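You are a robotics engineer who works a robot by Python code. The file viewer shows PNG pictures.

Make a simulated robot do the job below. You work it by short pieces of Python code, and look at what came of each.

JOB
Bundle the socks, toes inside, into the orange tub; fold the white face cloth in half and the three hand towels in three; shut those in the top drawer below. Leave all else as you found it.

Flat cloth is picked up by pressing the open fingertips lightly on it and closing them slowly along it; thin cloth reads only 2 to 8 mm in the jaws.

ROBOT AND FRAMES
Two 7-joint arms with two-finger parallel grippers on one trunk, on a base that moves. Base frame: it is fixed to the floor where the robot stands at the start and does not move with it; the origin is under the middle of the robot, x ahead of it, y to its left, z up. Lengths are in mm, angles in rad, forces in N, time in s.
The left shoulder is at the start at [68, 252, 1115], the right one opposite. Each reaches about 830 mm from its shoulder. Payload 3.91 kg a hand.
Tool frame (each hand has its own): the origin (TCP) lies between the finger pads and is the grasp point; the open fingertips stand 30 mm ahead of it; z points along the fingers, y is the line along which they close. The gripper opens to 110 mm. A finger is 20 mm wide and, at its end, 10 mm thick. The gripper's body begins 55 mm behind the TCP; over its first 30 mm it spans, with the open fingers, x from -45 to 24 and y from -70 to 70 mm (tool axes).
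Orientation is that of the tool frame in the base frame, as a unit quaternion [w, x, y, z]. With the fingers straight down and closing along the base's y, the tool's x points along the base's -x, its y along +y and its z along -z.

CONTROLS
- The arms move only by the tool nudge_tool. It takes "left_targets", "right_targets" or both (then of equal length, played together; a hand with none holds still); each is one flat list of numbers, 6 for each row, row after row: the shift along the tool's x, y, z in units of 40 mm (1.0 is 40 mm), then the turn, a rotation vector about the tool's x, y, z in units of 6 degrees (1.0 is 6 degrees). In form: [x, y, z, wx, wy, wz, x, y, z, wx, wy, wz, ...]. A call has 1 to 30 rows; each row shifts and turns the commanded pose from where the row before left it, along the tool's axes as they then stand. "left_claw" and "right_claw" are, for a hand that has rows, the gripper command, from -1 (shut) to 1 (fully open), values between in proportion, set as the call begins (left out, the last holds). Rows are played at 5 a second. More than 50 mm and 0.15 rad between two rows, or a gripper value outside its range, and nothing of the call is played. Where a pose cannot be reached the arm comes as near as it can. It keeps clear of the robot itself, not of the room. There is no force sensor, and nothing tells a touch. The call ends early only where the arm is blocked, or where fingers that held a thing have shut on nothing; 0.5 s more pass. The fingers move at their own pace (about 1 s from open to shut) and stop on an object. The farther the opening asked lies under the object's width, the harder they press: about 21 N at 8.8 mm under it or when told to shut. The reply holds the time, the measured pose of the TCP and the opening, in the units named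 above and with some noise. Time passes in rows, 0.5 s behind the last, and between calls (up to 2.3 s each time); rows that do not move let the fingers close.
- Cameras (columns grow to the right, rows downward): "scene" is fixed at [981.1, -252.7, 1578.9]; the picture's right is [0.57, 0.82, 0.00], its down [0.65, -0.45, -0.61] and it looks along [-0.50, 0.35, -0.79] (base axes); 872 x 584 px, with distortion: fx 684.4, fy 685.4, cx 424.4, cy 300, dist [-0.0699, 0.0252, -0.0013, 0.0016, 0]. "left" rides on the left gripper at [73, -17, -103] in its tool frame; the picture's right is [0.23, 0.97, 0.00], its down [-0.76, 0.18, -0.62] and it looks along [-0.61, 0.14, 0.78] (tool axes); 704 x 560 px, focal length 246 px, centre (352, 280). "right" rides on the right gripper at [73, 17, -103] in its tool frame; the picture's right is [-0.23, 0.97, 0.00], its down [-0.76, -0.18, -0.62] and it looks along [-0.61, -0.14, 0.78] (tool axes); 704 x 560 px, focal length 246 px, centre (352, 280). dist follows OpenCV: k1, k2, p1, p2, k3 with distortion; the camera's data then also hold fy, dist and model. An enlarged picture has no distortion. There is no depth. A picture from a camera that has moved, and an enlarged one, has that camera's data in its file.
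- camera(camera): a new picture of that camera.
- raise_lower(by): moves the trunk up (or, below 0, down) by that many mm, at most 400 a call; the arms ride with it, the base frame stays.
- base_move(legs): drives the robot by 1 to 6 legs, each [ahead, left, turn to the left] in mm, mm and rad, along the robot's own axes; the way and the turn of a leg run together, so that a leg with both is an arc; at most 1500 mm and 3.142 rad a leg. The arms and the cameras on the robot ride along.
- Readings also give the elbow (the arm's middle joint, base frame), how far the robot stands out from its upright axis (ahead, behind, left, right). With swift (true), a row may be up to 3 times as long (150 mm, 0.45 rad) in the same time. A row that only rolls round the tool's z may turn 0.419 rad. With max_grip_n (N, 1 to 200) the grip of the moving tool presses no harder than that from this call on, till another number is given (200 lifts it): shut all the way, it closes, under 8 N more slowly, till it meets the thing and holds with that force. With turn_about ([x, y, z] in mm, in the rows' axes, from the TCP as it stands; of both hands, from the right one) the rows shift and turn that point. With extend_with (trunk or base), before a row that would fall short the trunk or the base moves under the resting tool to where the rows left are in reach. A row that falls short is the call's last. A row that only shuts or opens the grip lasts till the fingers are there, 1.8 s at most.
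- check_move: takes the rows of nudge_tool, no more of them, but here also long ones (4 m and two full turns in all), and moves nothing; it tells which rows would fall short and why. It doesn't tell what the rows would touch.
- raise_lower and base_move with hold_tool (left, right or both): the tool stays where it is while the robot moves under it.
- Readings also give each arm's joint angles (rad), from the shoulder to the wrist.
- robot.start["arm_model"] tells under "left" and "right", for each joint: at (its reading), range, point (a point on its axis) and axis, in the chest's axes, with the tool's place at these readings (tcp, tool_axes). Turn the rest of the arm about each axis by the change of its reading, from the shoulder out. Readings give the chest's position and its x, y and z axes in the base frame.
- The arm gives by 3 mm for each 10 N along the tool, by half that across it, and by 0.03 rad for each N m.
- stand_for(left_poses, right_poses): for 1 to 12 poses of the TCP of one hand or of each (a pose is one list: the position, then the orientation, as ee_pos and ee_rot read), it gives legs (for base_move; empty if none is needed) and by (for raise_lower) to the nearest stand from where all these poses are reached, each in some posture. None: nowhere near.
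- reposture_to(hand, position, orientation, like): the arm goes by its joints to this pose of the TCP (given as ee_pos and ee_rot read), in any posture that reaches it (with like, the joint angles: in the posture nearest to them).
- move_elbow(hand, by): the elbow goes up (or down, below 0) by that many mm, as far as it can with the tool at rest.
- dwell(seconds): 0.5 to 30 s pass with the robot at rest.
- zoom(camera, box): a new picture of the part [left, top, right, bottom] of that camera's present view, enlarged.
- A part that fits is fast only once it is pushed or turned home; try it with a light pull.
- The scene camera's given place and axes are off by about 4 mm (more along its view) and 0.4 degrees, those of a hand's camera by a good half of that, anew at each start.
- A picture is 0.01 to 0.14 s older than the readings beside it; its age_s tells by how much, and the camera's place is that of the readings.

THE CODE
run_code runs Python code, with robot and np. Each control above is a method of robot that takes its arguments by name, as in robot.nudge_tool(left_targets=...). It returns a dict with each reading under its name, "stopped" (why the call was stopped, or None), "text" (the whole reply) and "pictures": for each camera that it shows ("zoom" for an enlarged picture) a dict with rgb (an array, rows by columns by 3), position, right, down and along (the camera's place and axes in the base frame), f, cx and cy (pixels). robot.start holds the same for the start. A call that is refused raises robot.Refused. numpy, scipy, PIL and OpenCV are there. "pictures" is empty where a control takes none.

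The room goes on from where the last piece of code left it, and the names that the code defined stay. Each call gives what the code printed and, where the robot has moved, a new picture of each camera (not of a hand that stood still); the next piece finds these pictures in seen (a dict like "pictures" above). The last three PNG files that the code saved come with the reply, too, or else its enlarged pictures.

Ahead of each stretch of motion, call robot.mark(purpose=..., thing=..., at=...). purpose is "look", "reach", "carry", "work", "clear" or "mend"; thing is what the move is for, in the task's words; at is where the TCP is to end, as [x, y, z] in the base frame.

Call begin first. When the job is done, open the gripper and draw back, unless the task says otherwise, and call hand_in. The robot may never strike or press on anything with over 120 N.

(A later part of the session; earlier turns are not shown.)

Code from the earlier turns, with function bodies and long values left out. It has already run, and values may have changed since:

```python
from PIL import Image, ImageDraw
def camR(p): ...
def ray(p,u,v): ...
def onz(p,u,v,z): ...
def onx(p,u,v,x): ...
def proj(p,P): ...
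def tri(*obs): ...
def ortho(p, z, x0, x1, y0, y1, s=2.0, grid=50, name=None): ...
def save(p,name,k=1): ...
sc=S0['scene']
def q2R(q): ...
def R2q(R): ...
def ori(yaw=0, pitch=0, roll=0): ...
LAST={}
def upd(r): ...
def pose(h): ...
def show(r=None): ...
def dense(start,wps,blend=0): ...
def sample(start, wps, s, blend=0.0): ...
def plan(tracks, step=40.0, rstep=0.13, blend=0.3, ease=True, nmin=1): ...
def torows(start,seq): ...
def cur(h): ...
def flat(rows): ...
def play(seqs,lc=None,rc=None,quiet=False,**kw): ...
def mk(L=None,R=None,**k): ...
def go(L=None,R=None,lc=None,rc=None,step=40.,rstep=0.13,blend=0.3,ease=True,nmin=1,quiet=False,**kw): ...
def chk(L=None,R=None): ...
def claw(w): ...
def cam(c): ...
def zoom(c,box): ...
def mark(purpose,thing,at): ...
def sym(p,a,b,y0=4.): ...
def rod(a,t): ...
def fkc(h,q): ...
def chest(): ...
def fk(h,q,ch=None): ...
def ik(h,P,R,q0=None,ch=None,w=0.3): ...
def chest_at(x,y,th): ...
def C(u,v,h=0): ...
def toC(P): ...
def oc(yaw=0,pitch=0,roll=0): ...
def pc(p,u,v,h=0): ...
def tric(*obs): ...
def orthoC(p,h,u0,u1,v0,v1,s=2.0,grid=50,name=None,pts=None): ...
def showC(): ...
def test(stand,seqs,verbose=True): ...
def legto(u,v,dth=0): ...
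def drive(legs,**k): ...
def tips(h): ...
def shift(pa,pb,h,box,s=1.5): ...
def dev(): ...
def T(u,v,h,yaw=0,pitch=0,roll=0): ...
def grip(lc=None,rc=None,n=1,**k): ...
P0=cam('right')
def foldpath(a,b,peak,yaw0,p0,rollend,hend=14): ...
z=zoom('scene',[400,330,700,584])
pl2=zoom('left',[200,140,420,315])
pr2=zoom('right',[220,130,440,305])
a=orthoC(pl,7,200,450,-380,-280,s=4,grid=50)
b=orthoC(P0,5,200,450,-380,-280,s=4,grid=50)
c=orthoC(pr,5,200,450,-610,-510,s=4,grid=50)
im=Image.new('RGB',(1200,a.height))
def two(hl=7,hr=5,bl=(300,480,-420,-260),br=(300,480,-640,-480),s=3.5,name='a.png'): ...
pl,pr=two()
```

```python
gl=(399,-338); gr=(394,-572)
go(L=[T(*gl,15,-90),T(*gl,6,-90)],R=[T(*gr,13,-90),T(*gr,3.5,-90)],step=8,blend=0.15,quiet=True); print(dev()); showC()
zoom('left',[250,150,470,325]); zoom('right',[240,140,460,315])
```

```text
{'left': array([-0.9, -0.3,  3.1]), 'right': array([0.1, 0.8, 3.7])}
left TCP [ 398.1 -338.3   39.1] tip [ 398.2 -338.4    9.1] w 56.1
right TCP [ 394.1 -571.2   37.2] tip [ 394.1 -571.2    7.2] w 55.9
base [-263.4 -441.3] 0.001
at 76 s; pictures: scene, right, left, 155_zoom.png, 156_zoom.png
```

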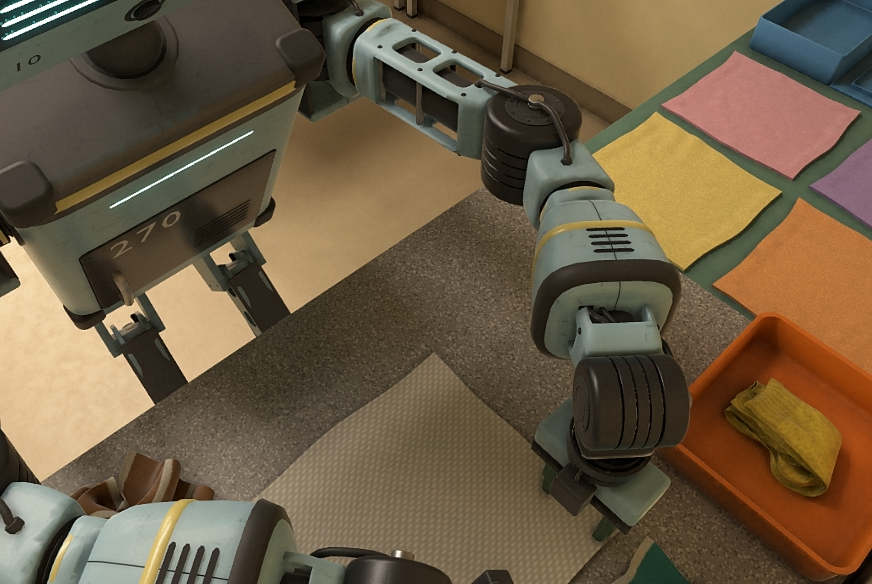

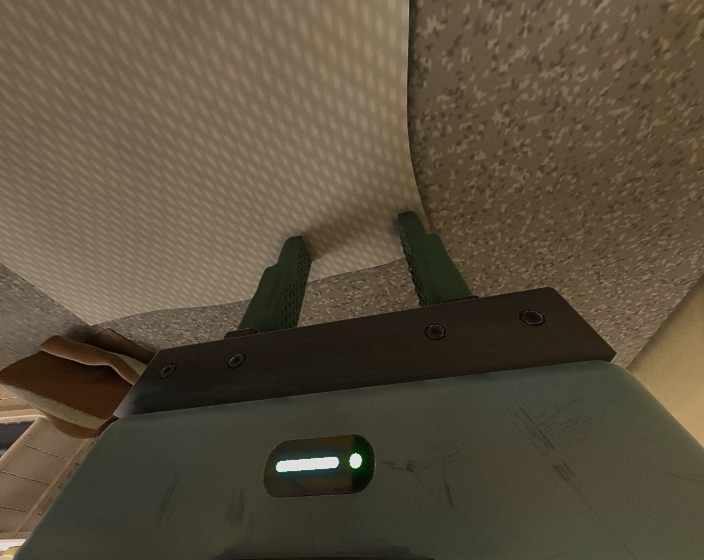

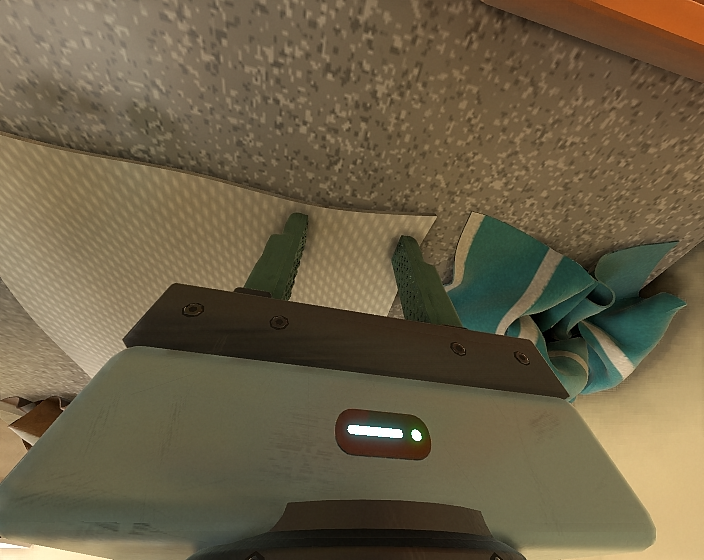

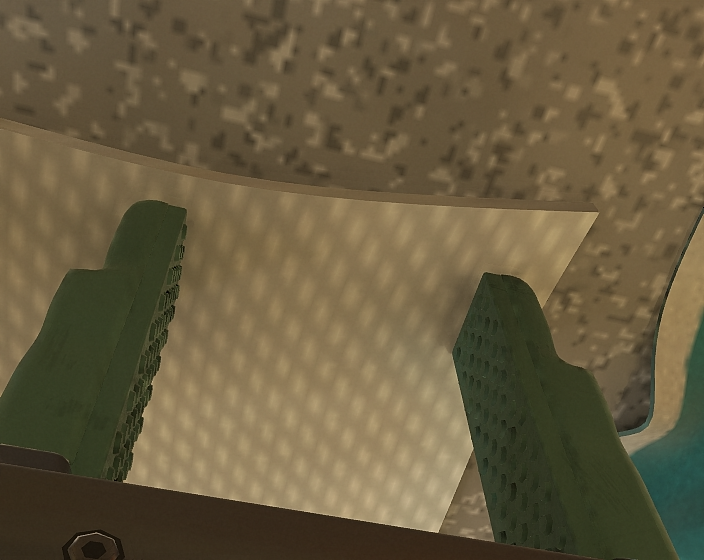

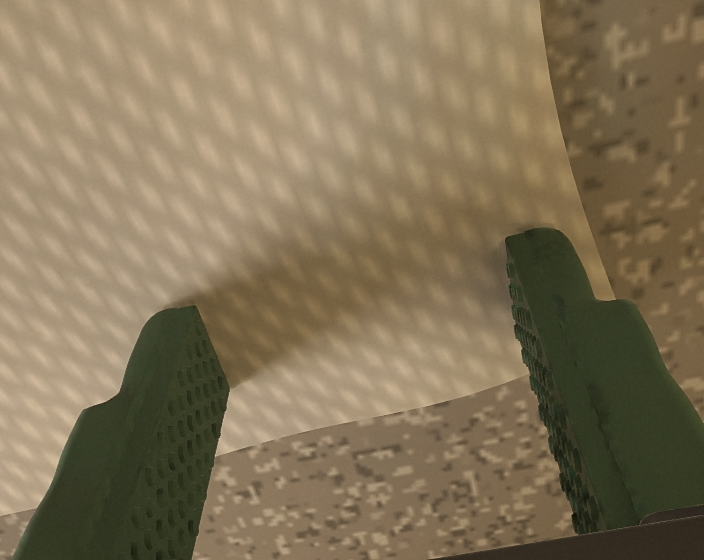

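```python
mark('work','white face cloth',T(*gl,8,-90)[0])
go(L=[T(*gl,7.9,-90),T(gl[0]-6,gl[1],7.9,-90)],R=[T(*gr,6,-90),T(gr[0]-6,gr[1],6,-90)],lc=-1,rc=-1,nmin=6,max_grip_n=7.5,ease=False,blend=0,quiet=True); print(dev(),LAST['left_gripper_width'],LAST['right_gripper_width'])
zoom('left',[250,150,470,325]); zoom('right',[240,140,460,315])
```

```text
{'left': array([-0.8, -0.7,  1.7]), 'right': array([-0.3,  0.6,  1.6])} 33.7 35.2
at 78 s; pictures: scene, right, left, 159_zoom.png, 160_zoom.png
```

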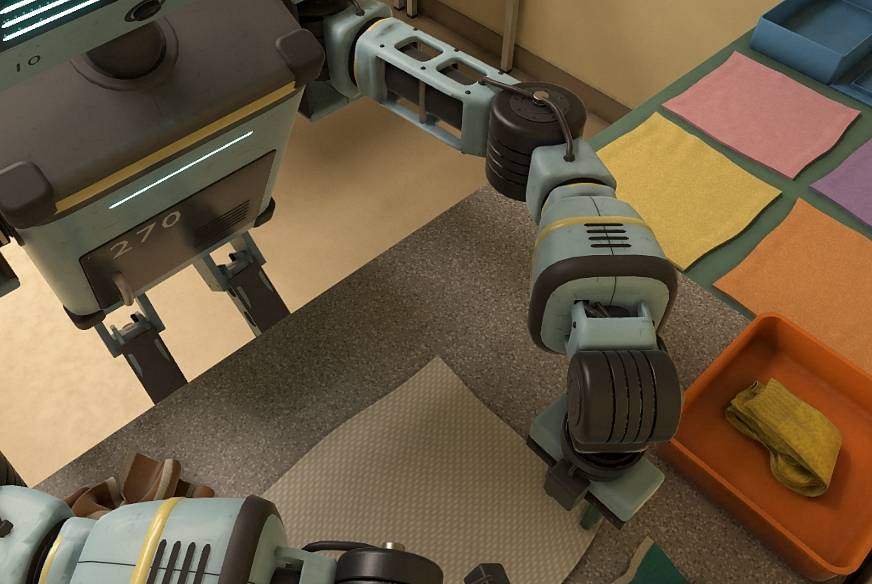

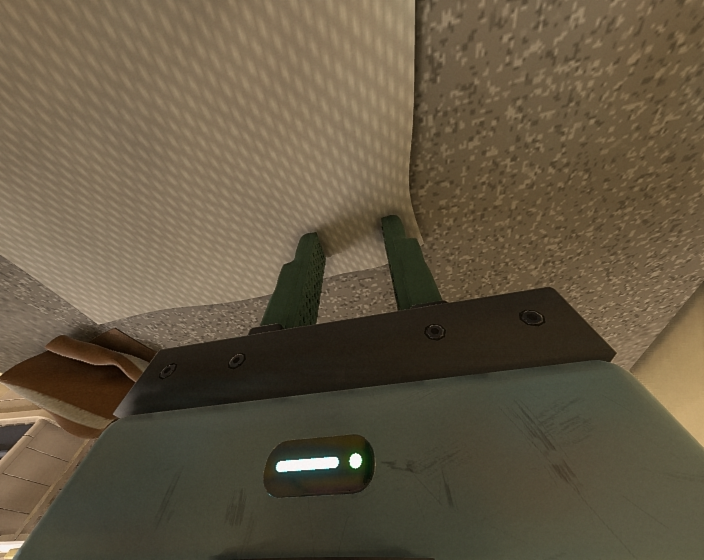

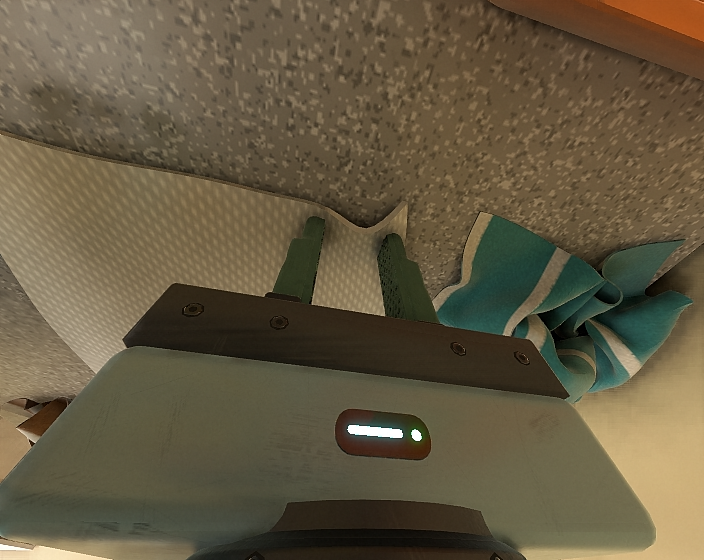

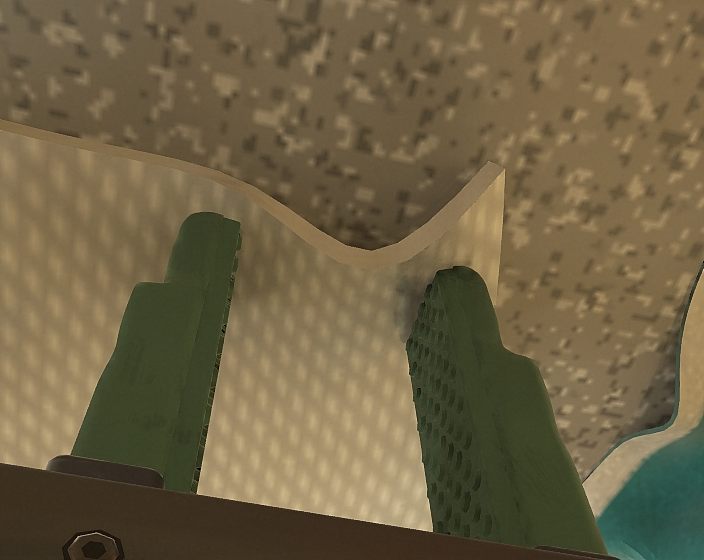

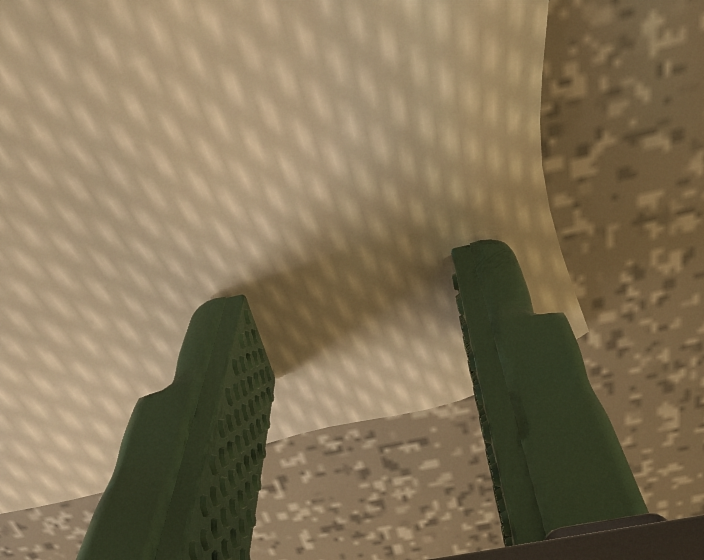

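```python
r=upd(robot.camera(camera='left')); print(LAST['t'],LAST['left_gripper_width'],LAST['right_gripper_width'],dev())
zoom('left',[250,150,470,325]); zoom('right',[240,140,460,315])
```

```text
78.3 33.7 35.2 {'left': array([-0.8, -0.7,  1.7]), 'right': array([-0.3,  0.6,  1.6])}
at 78 s; pictures: 163_zoom.png, 164_zoom.png
```

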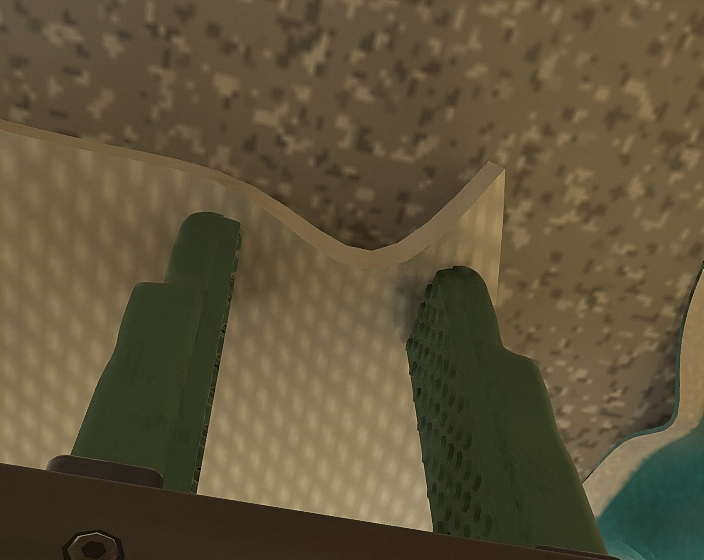

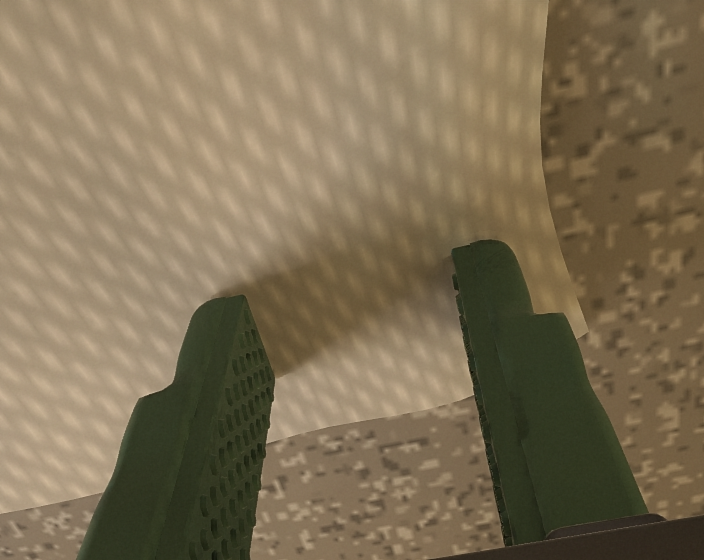

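```python
go(L=[T(gl[0]-9,gl[1],8.2,-90)],R=[T(gr[0]-6,gr[1],5.0,-90)],nmin=2,ease=False,blend=0,quiet=True); print(dev(),LAST['left_gripper_width'],LAST['right_gripper_width'],LAST['t'])
zoom('left',[250,150,470,325]); zoom('right',[240,140,460,315])
```

```text
{'left': array([-0.9, -0.9,  2.3]), 'right': array([-0.4,  0.7,  2.6])} 23.5 19.6 80.4
at 80 s; pictures: scene, right, left, 166_zoom.png, 167_zoom.png
```

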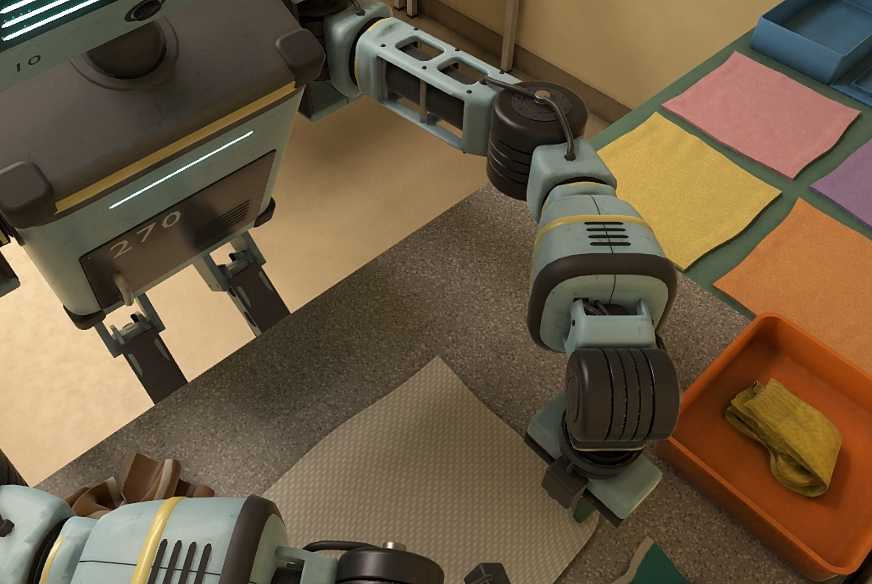

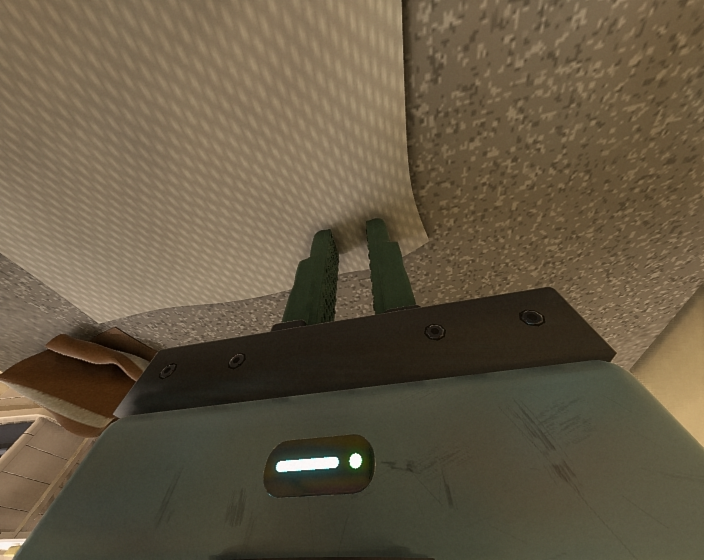

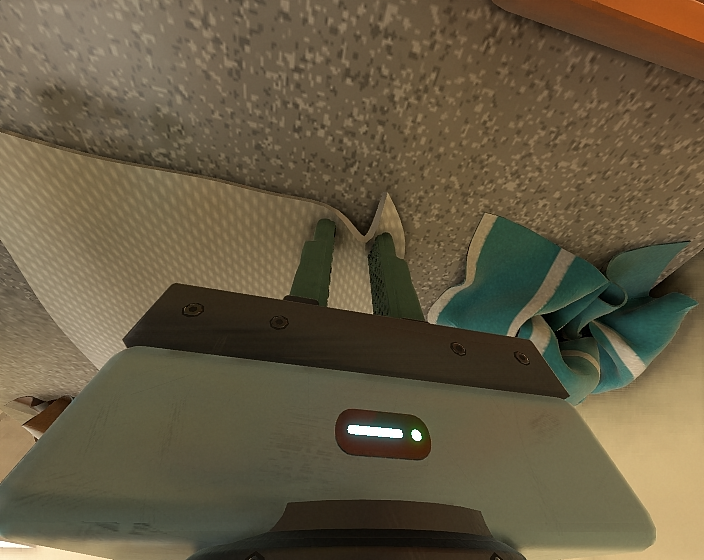

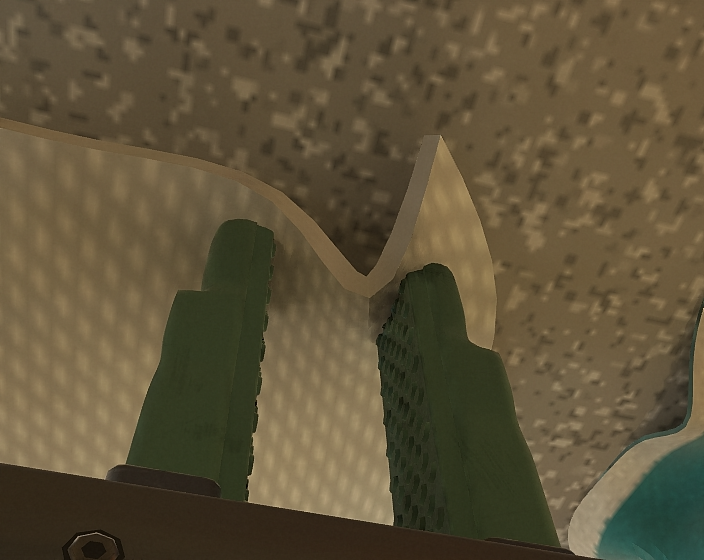

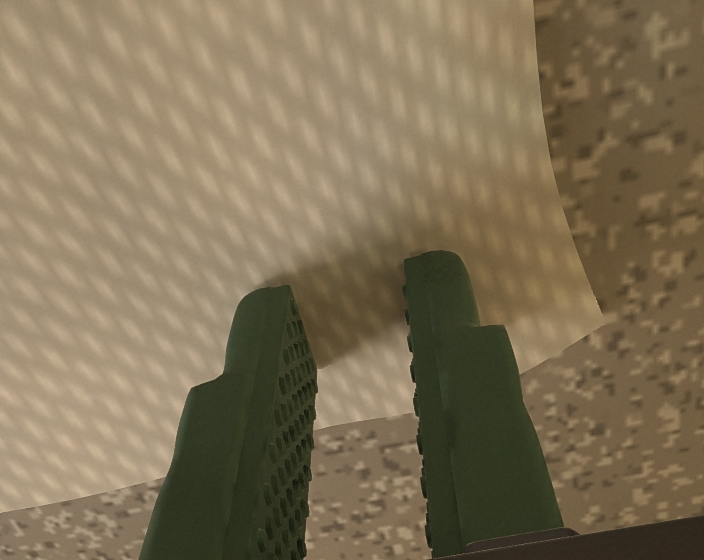

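```python
go(L=[T(gl[0]-11,gl[1],9.5,-90)],R=[T(gr[0]-6,gr[1],18,-90)],lc=-1,rc=claw(20),nmin=3,max_grip_n=20,ease=False,quiet=True); print(dev(),LAST['left_gripper_width'])
mark('mend','white face cloth',T(393,-572,6,-90)[0])
go(R=[T(393,-572,18,-90)],rc=claw(64),nmin=2,ease=False,quiet=True)
pl,pr=two(hl=9,hr=7); zoom('left',[250,150,470,325]); save(zoom('left',[250,150,470,325]),'b.png')
```

```text
{'left': array([-0.6,  0.6,  2.3]), 'right': array([ 1.1,  1. , -0.5])} 14.5
at 83 s; pictures: scene, right, left, a.png, b.png
```

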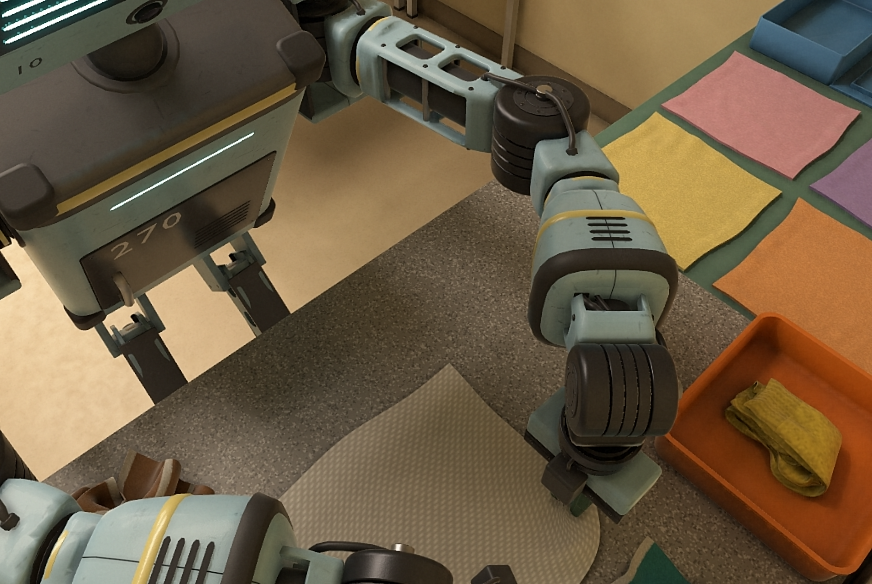

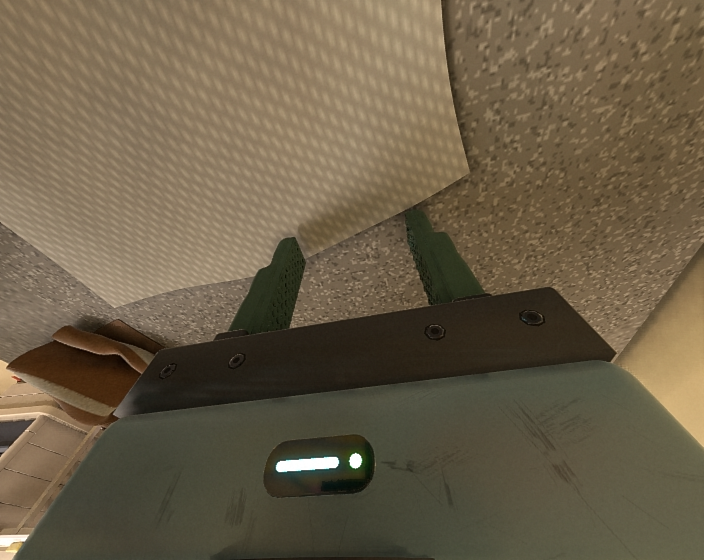

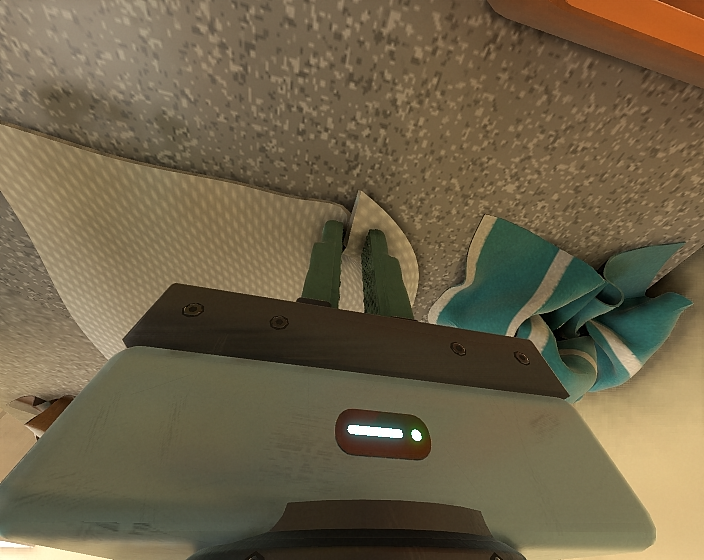

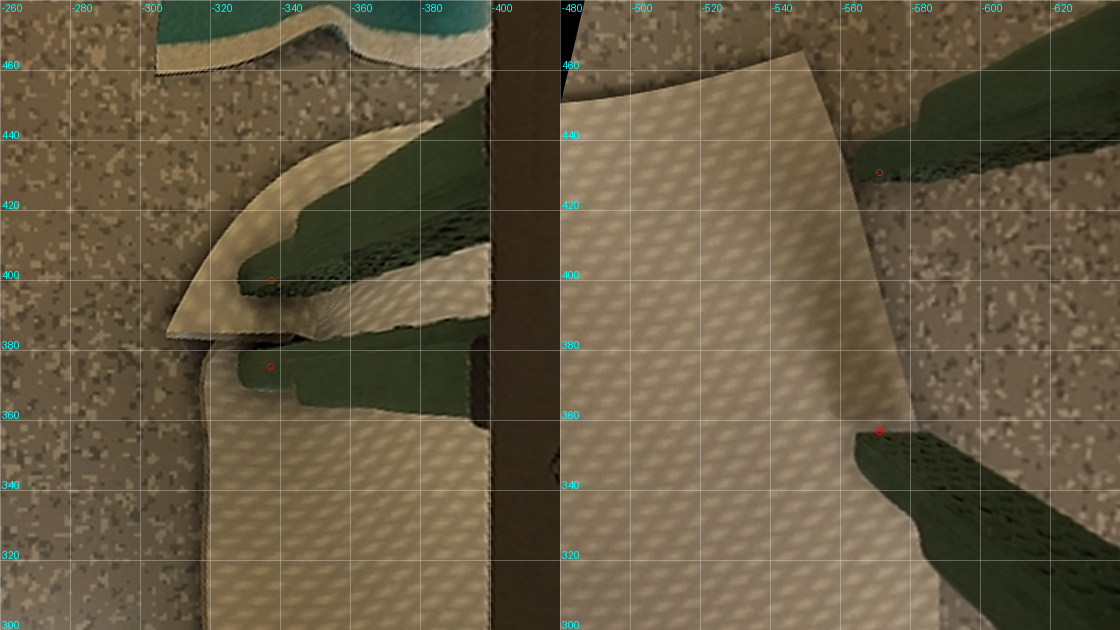

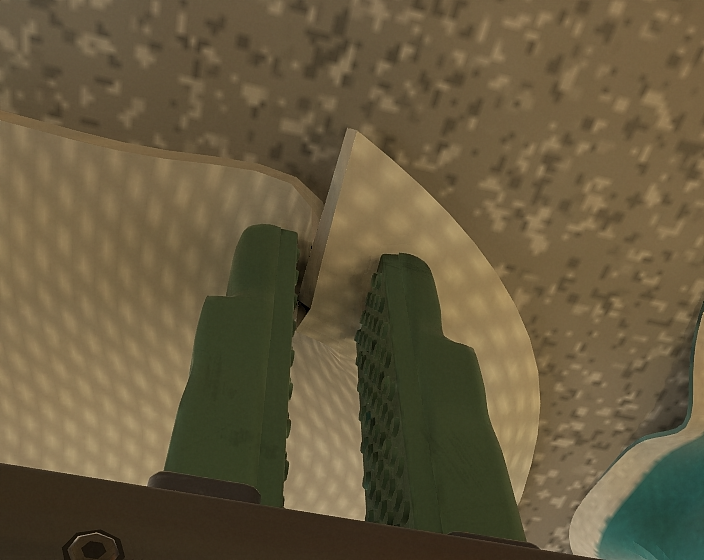

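```python
mark('mend','white face cloth',T(gl[0]-11,gl[1],28,-90)[0])
go(L=[T(gl[0]-11,gl[1],28,-90)],step=6,quiet=True); print(dev(),LAST['left_gripper_width'],LAST['stopped'])
zoom('left',[250,150,470,325])
```

```text
{'left': array([-0.6,  0.1, -0.9]), 'right': array([ 1.1,  0.7, -0.5])} 4.4 None
at 85 s; pictures: scene, left, 177_zoom.png
```

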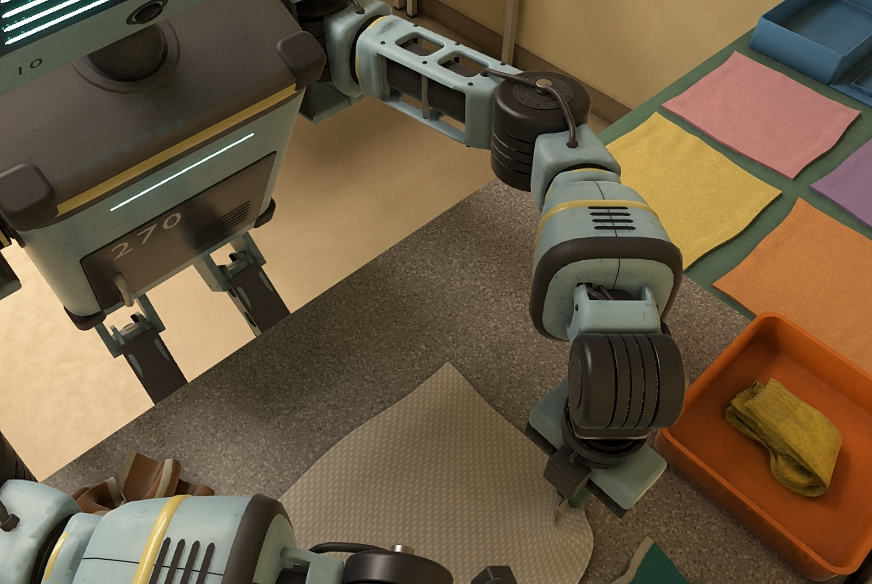

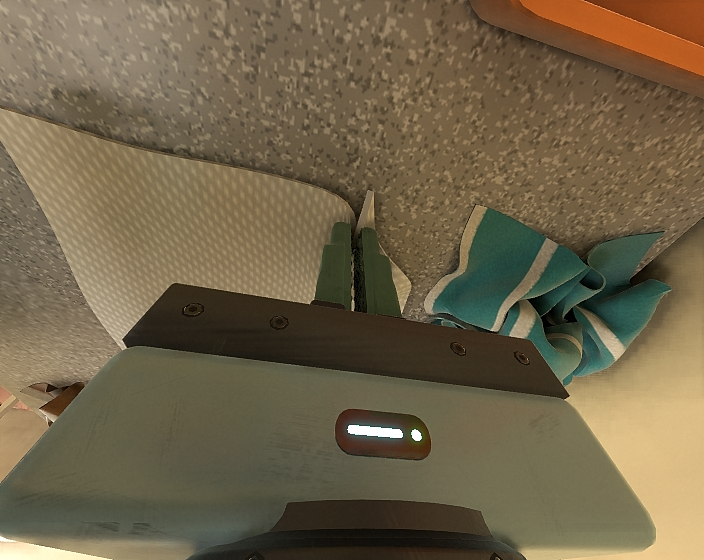

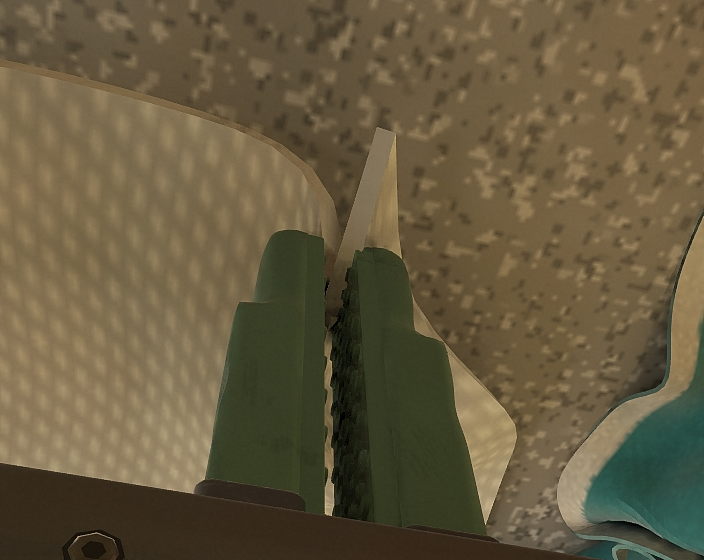

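```python
pl,pr=two(hl=9,hr=7,bl=(140,480,-440,-270),br=(140,480,-640,-440),s=2.5); save(zoom('scene',[260,340,660,584]),'b.png')
```

```text
at 85 s; pictures: a.png, b.png
```

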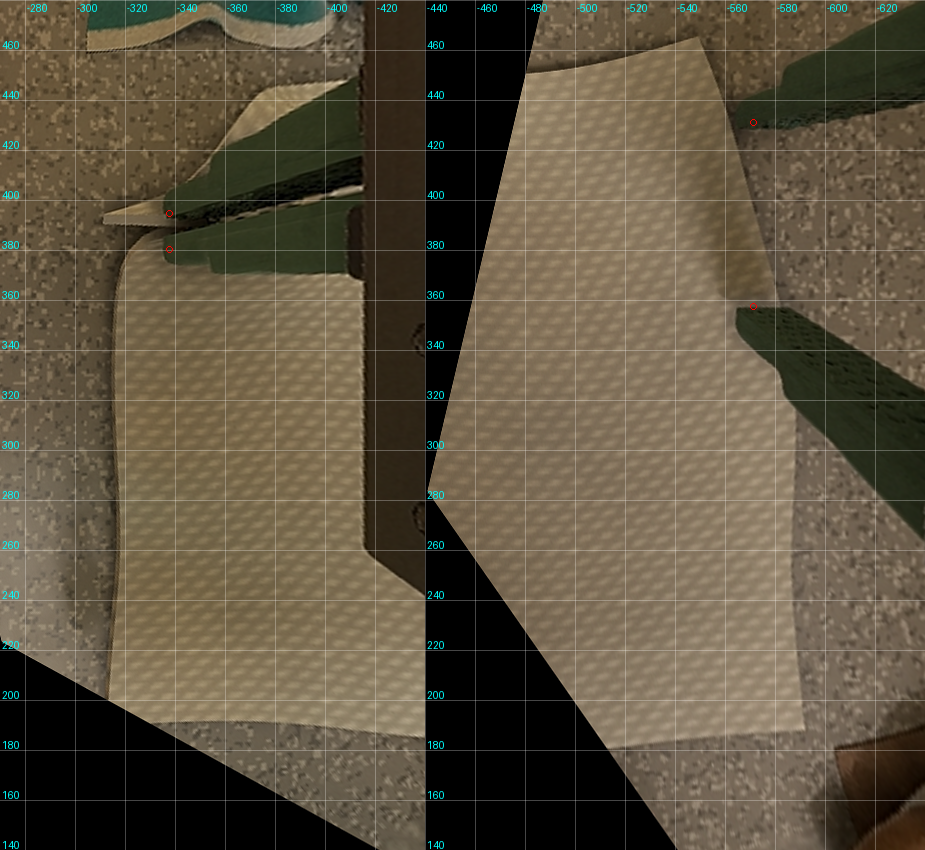

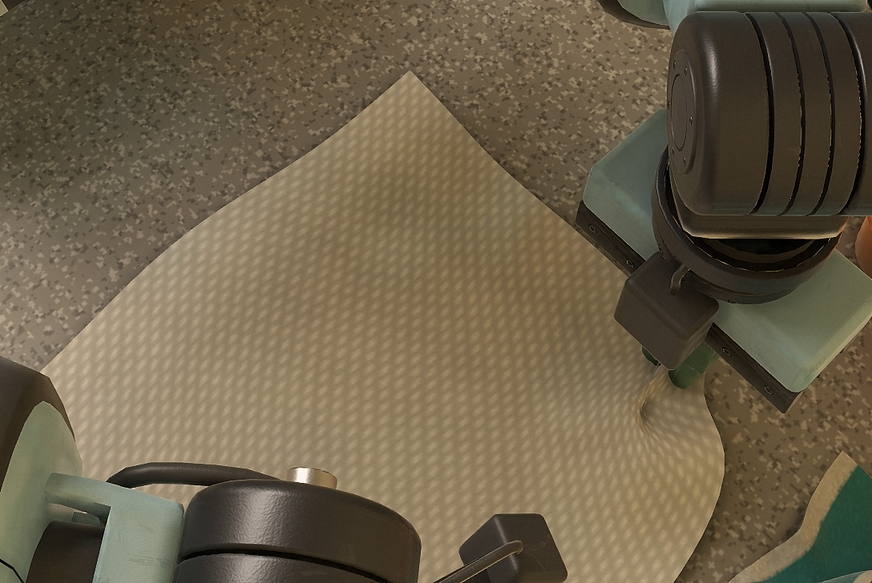

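```python
gr=(419,-546)
mark('mend','white face cloth',T(*gr,6,-74,-6)[0])
go(R=[T(*gr,19,-74,-6),T(*gr,4.5,-74,-6)],rc=claw(70),step=10,rstep=0.09,blend=0.15,quiet=True); print(dev()); showC()
zoom('right',[230,130,470,320])
```

```text
{'left': array([-1.4,  0.4, -0.3]), 'right': array([0.6, 1.1, 2.9])}
left TCP [ 386.6 -337.6   57.7] tip [ 386.7 -337.6   27.7] w 4.4
right TCP [ 420.5 -547.9   37.2] tip [ 419.6 -544.7    7.4] w 69.7
base [-263.4 -441.4] 0.001
at 86 s; pictures: scene, right, 183_zoom.png
```

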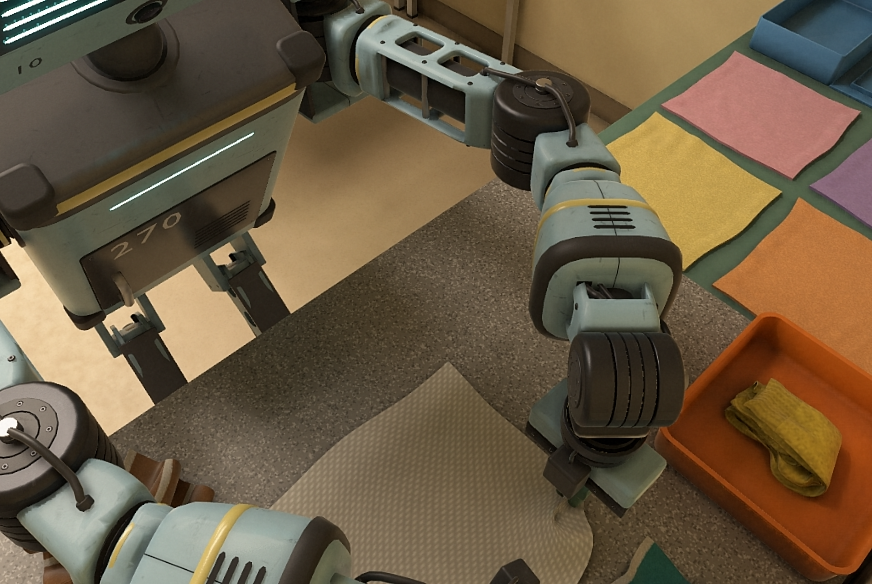

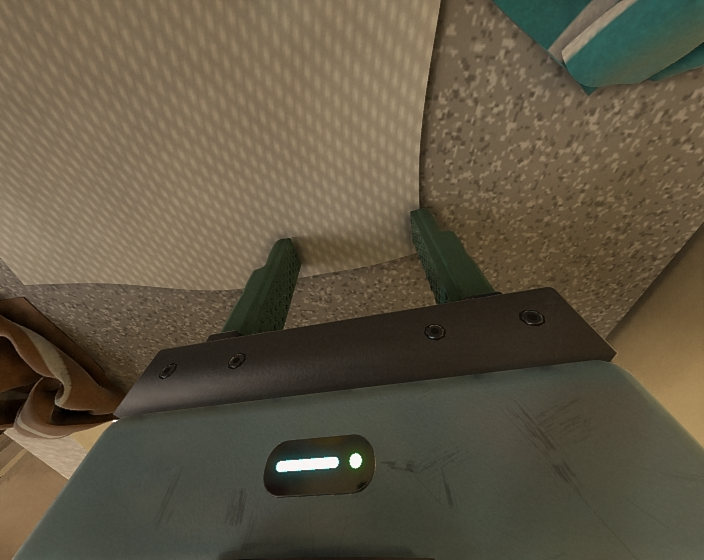

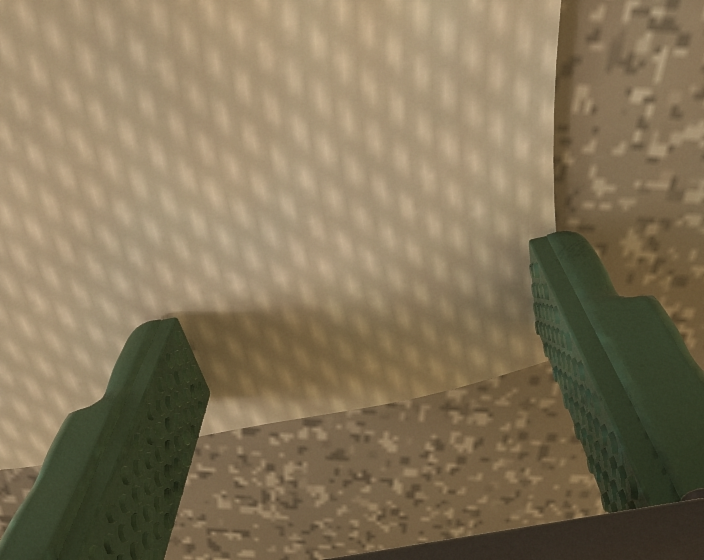

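```python
r=upd(robot.camera(camera='right')); show(); showC(); print(dev())
```

```text
left [855.9  12.3 966.7] z [ 0. -0. -1.] y [0.99 0.13 0.  ] w 4.4 q [2.138, 0.199, -1.546, 0.939, 1.599, -1.634, -0.831] elb [587.1, 162.8, 1135.1]
right [ 917.9 -191.5  946.2] z [-0.04  0.1  -0.99] y [0.92 0.4  0.  ] w 69.7 q [2.121, 0.075, -1.616, 0.572, -1.401, 1.564, -1.356] elb [660.9, -368.0, 1127.2]
t 86.2 stopped None base [225.9, -178.5, 0.137] chest [279.2, -169.7, 1122.5] trunk [-378.0, 136.0]
left TCP [ 386.6 -337.6   57.7] tip [ 386.7 -337.6   27.7] w 4.4
right TCP [ 420.5 -547.9   37.2] tip [ 419.6 -544.7    7.4] w 69.7
base [-263.4 -441.4] 0.001
{'left': array([-1.4,  0.4, -0.3]), 'right': array([0.6, 1.1, 2.9])}
at 86 s; pictures: none, as the robot has not moved
```

```python
mark('work','white face cloth',T(410,-548,6,-74,-6)[0])
go(R=[T(411,-548.3,5.2,-74,-6)],rc=-1,nmin=9,max_grip_n=7.9,ease=False,blend=0,quiet=True); print(dev(),LAST['right_gripper_width'],LAST['left_gripper_width'])
zoom('right',[230,130,470,320])
```

```text
{'left': array([-0.9,  0.4, -0.6]), 'right': array([1.8, 1.2, 2.3])} 6.4 4.4
at 93 s; pictures: scene, right, 187_zoom.png
```

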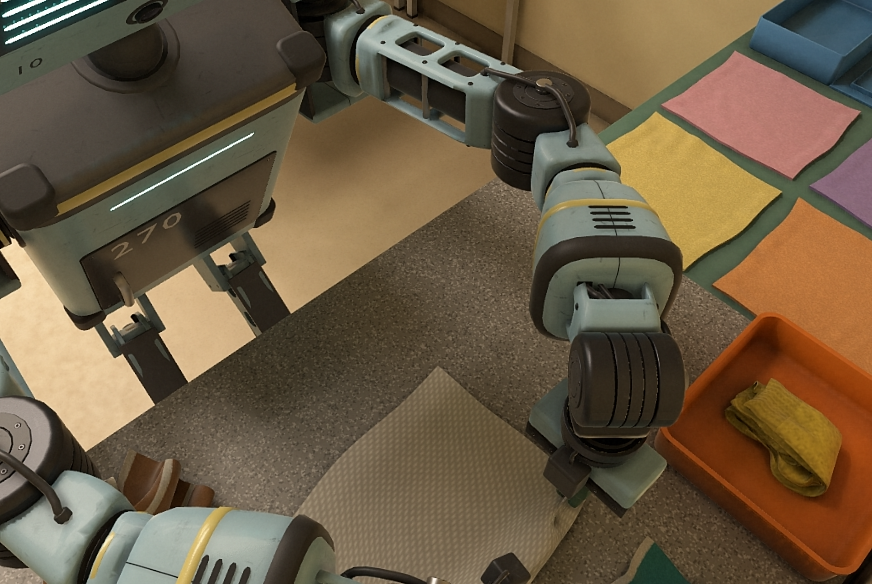

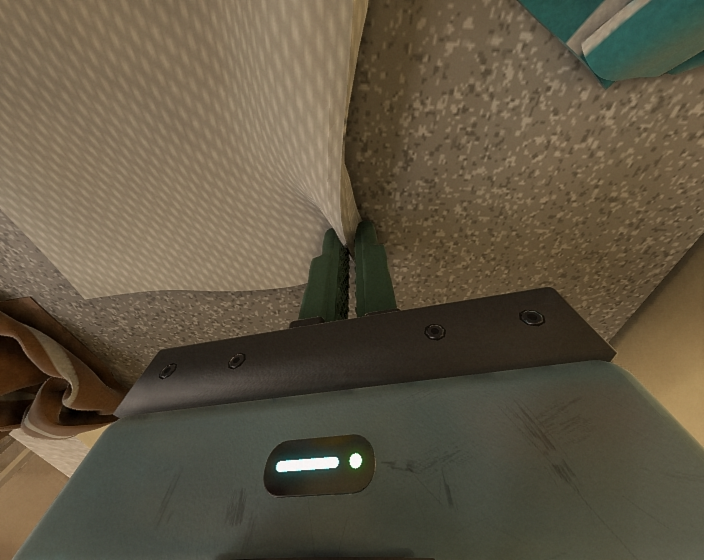

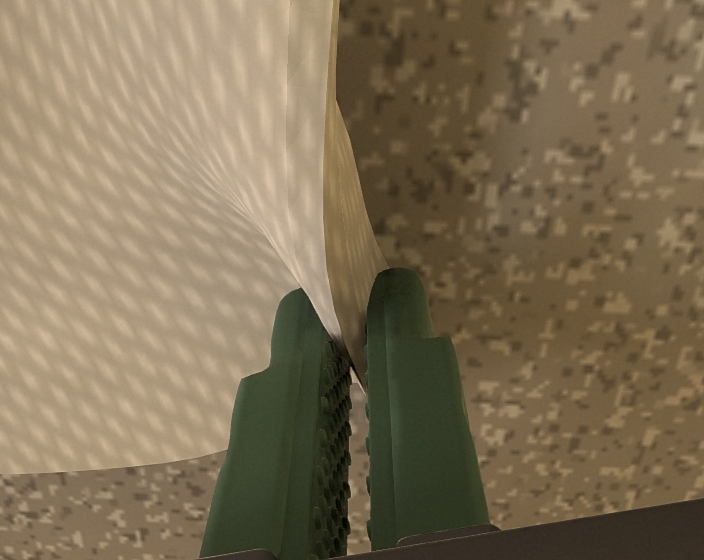

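```python
pl,pr=two(hl=8,hr=7,bl=(140,480,-460,-270),br=(140,480,-640,-420),s=2.5); z=zoom('scene',[260,340,660,584]); orthoC(z,5,140,480,-640,-270,s=2.5,name='b.png')
```

```text
at 93 s; pictures: a.png, b.png
```

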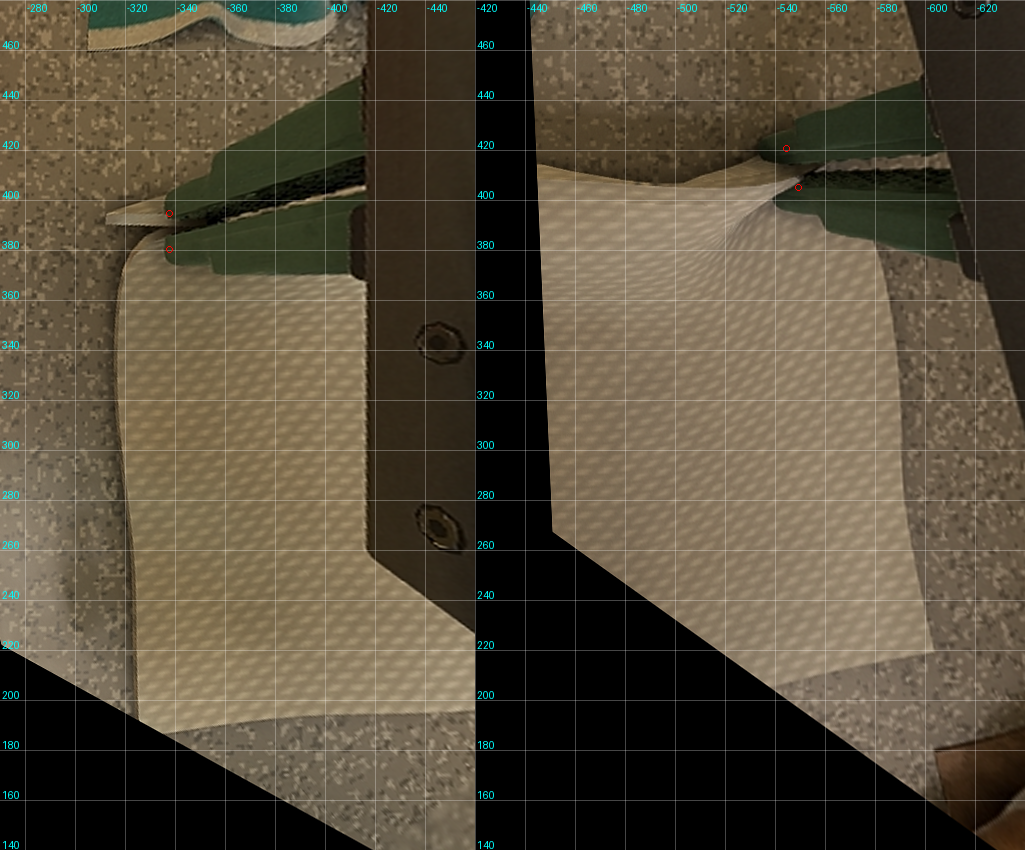

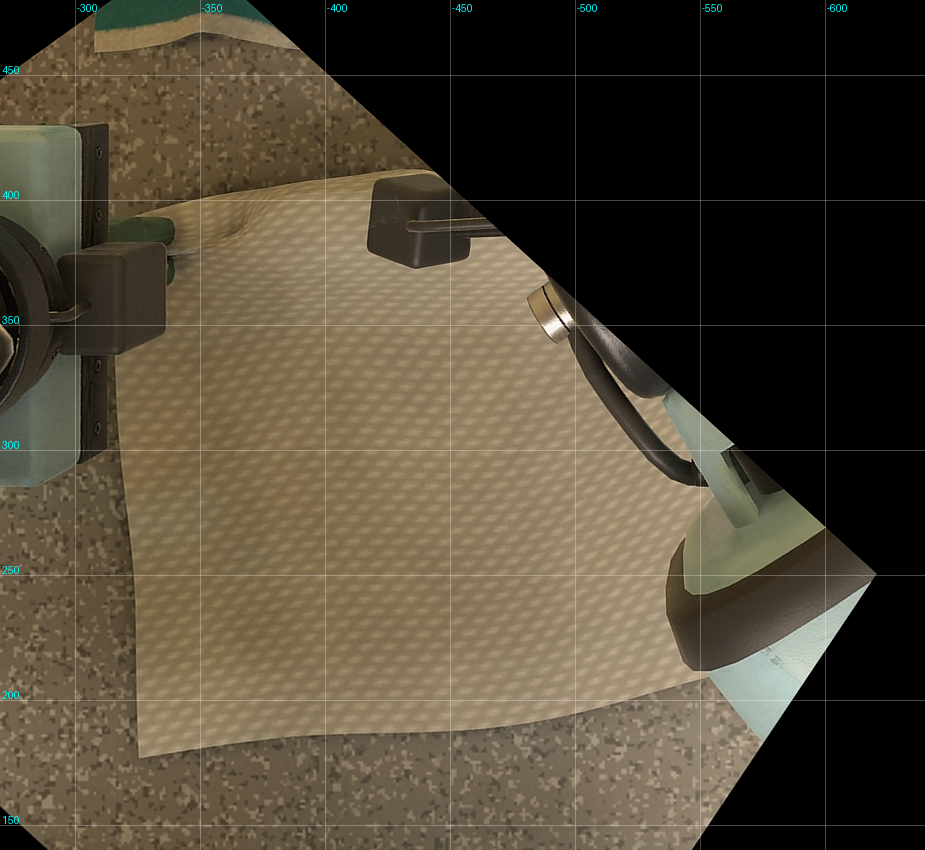

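```python
Lw=[T(383,-336,45,-87,0,2),T(335,-339,66,-85,0,18),T(280,-342,50,-83,0,38),T(254,-344,24,-83,0,48)]
Rw=[T(408,-551,40,-77,-4,2),T(366,-559,64,-80,0,18),T(313,-566,48,-82,0,38),T(288,-570,22,-82,0,48)]
c=chk(L=Lw,R=Rw)
if 'every row' in c['text']:
    mark('work','white face cloth',Lw[-1][0])
    go(L=Lw,R=Rw,lc=-1,rc=-1,max_grip_n=12,step=16,rstep=0.09,blend=0.5,quiet=True); showC(); print(dev())
    z=zoom('scene',[260,300,660,584]); orthoC(z,8,140,480,-640,-270,s=2.5,name='b.png'); save(z,'a.png')
```

```text
every row is in reach
left TCP [ 231.  -347.5   44.3] tip [ 253.2 -345.    24.3] w 4.6
right TCP [ 267.1 -572.7   41.9] tip [ 289.1 -569.5   21.8] w 5.5
base [-263.4 -441.4] 0.001
{'left': array([-0.8, -0.8,  0.2]), 'right': array([ 1.2,  0.4, -0.2])}
at 96 s; pictures: scene, right, left, b.png, a.png
```

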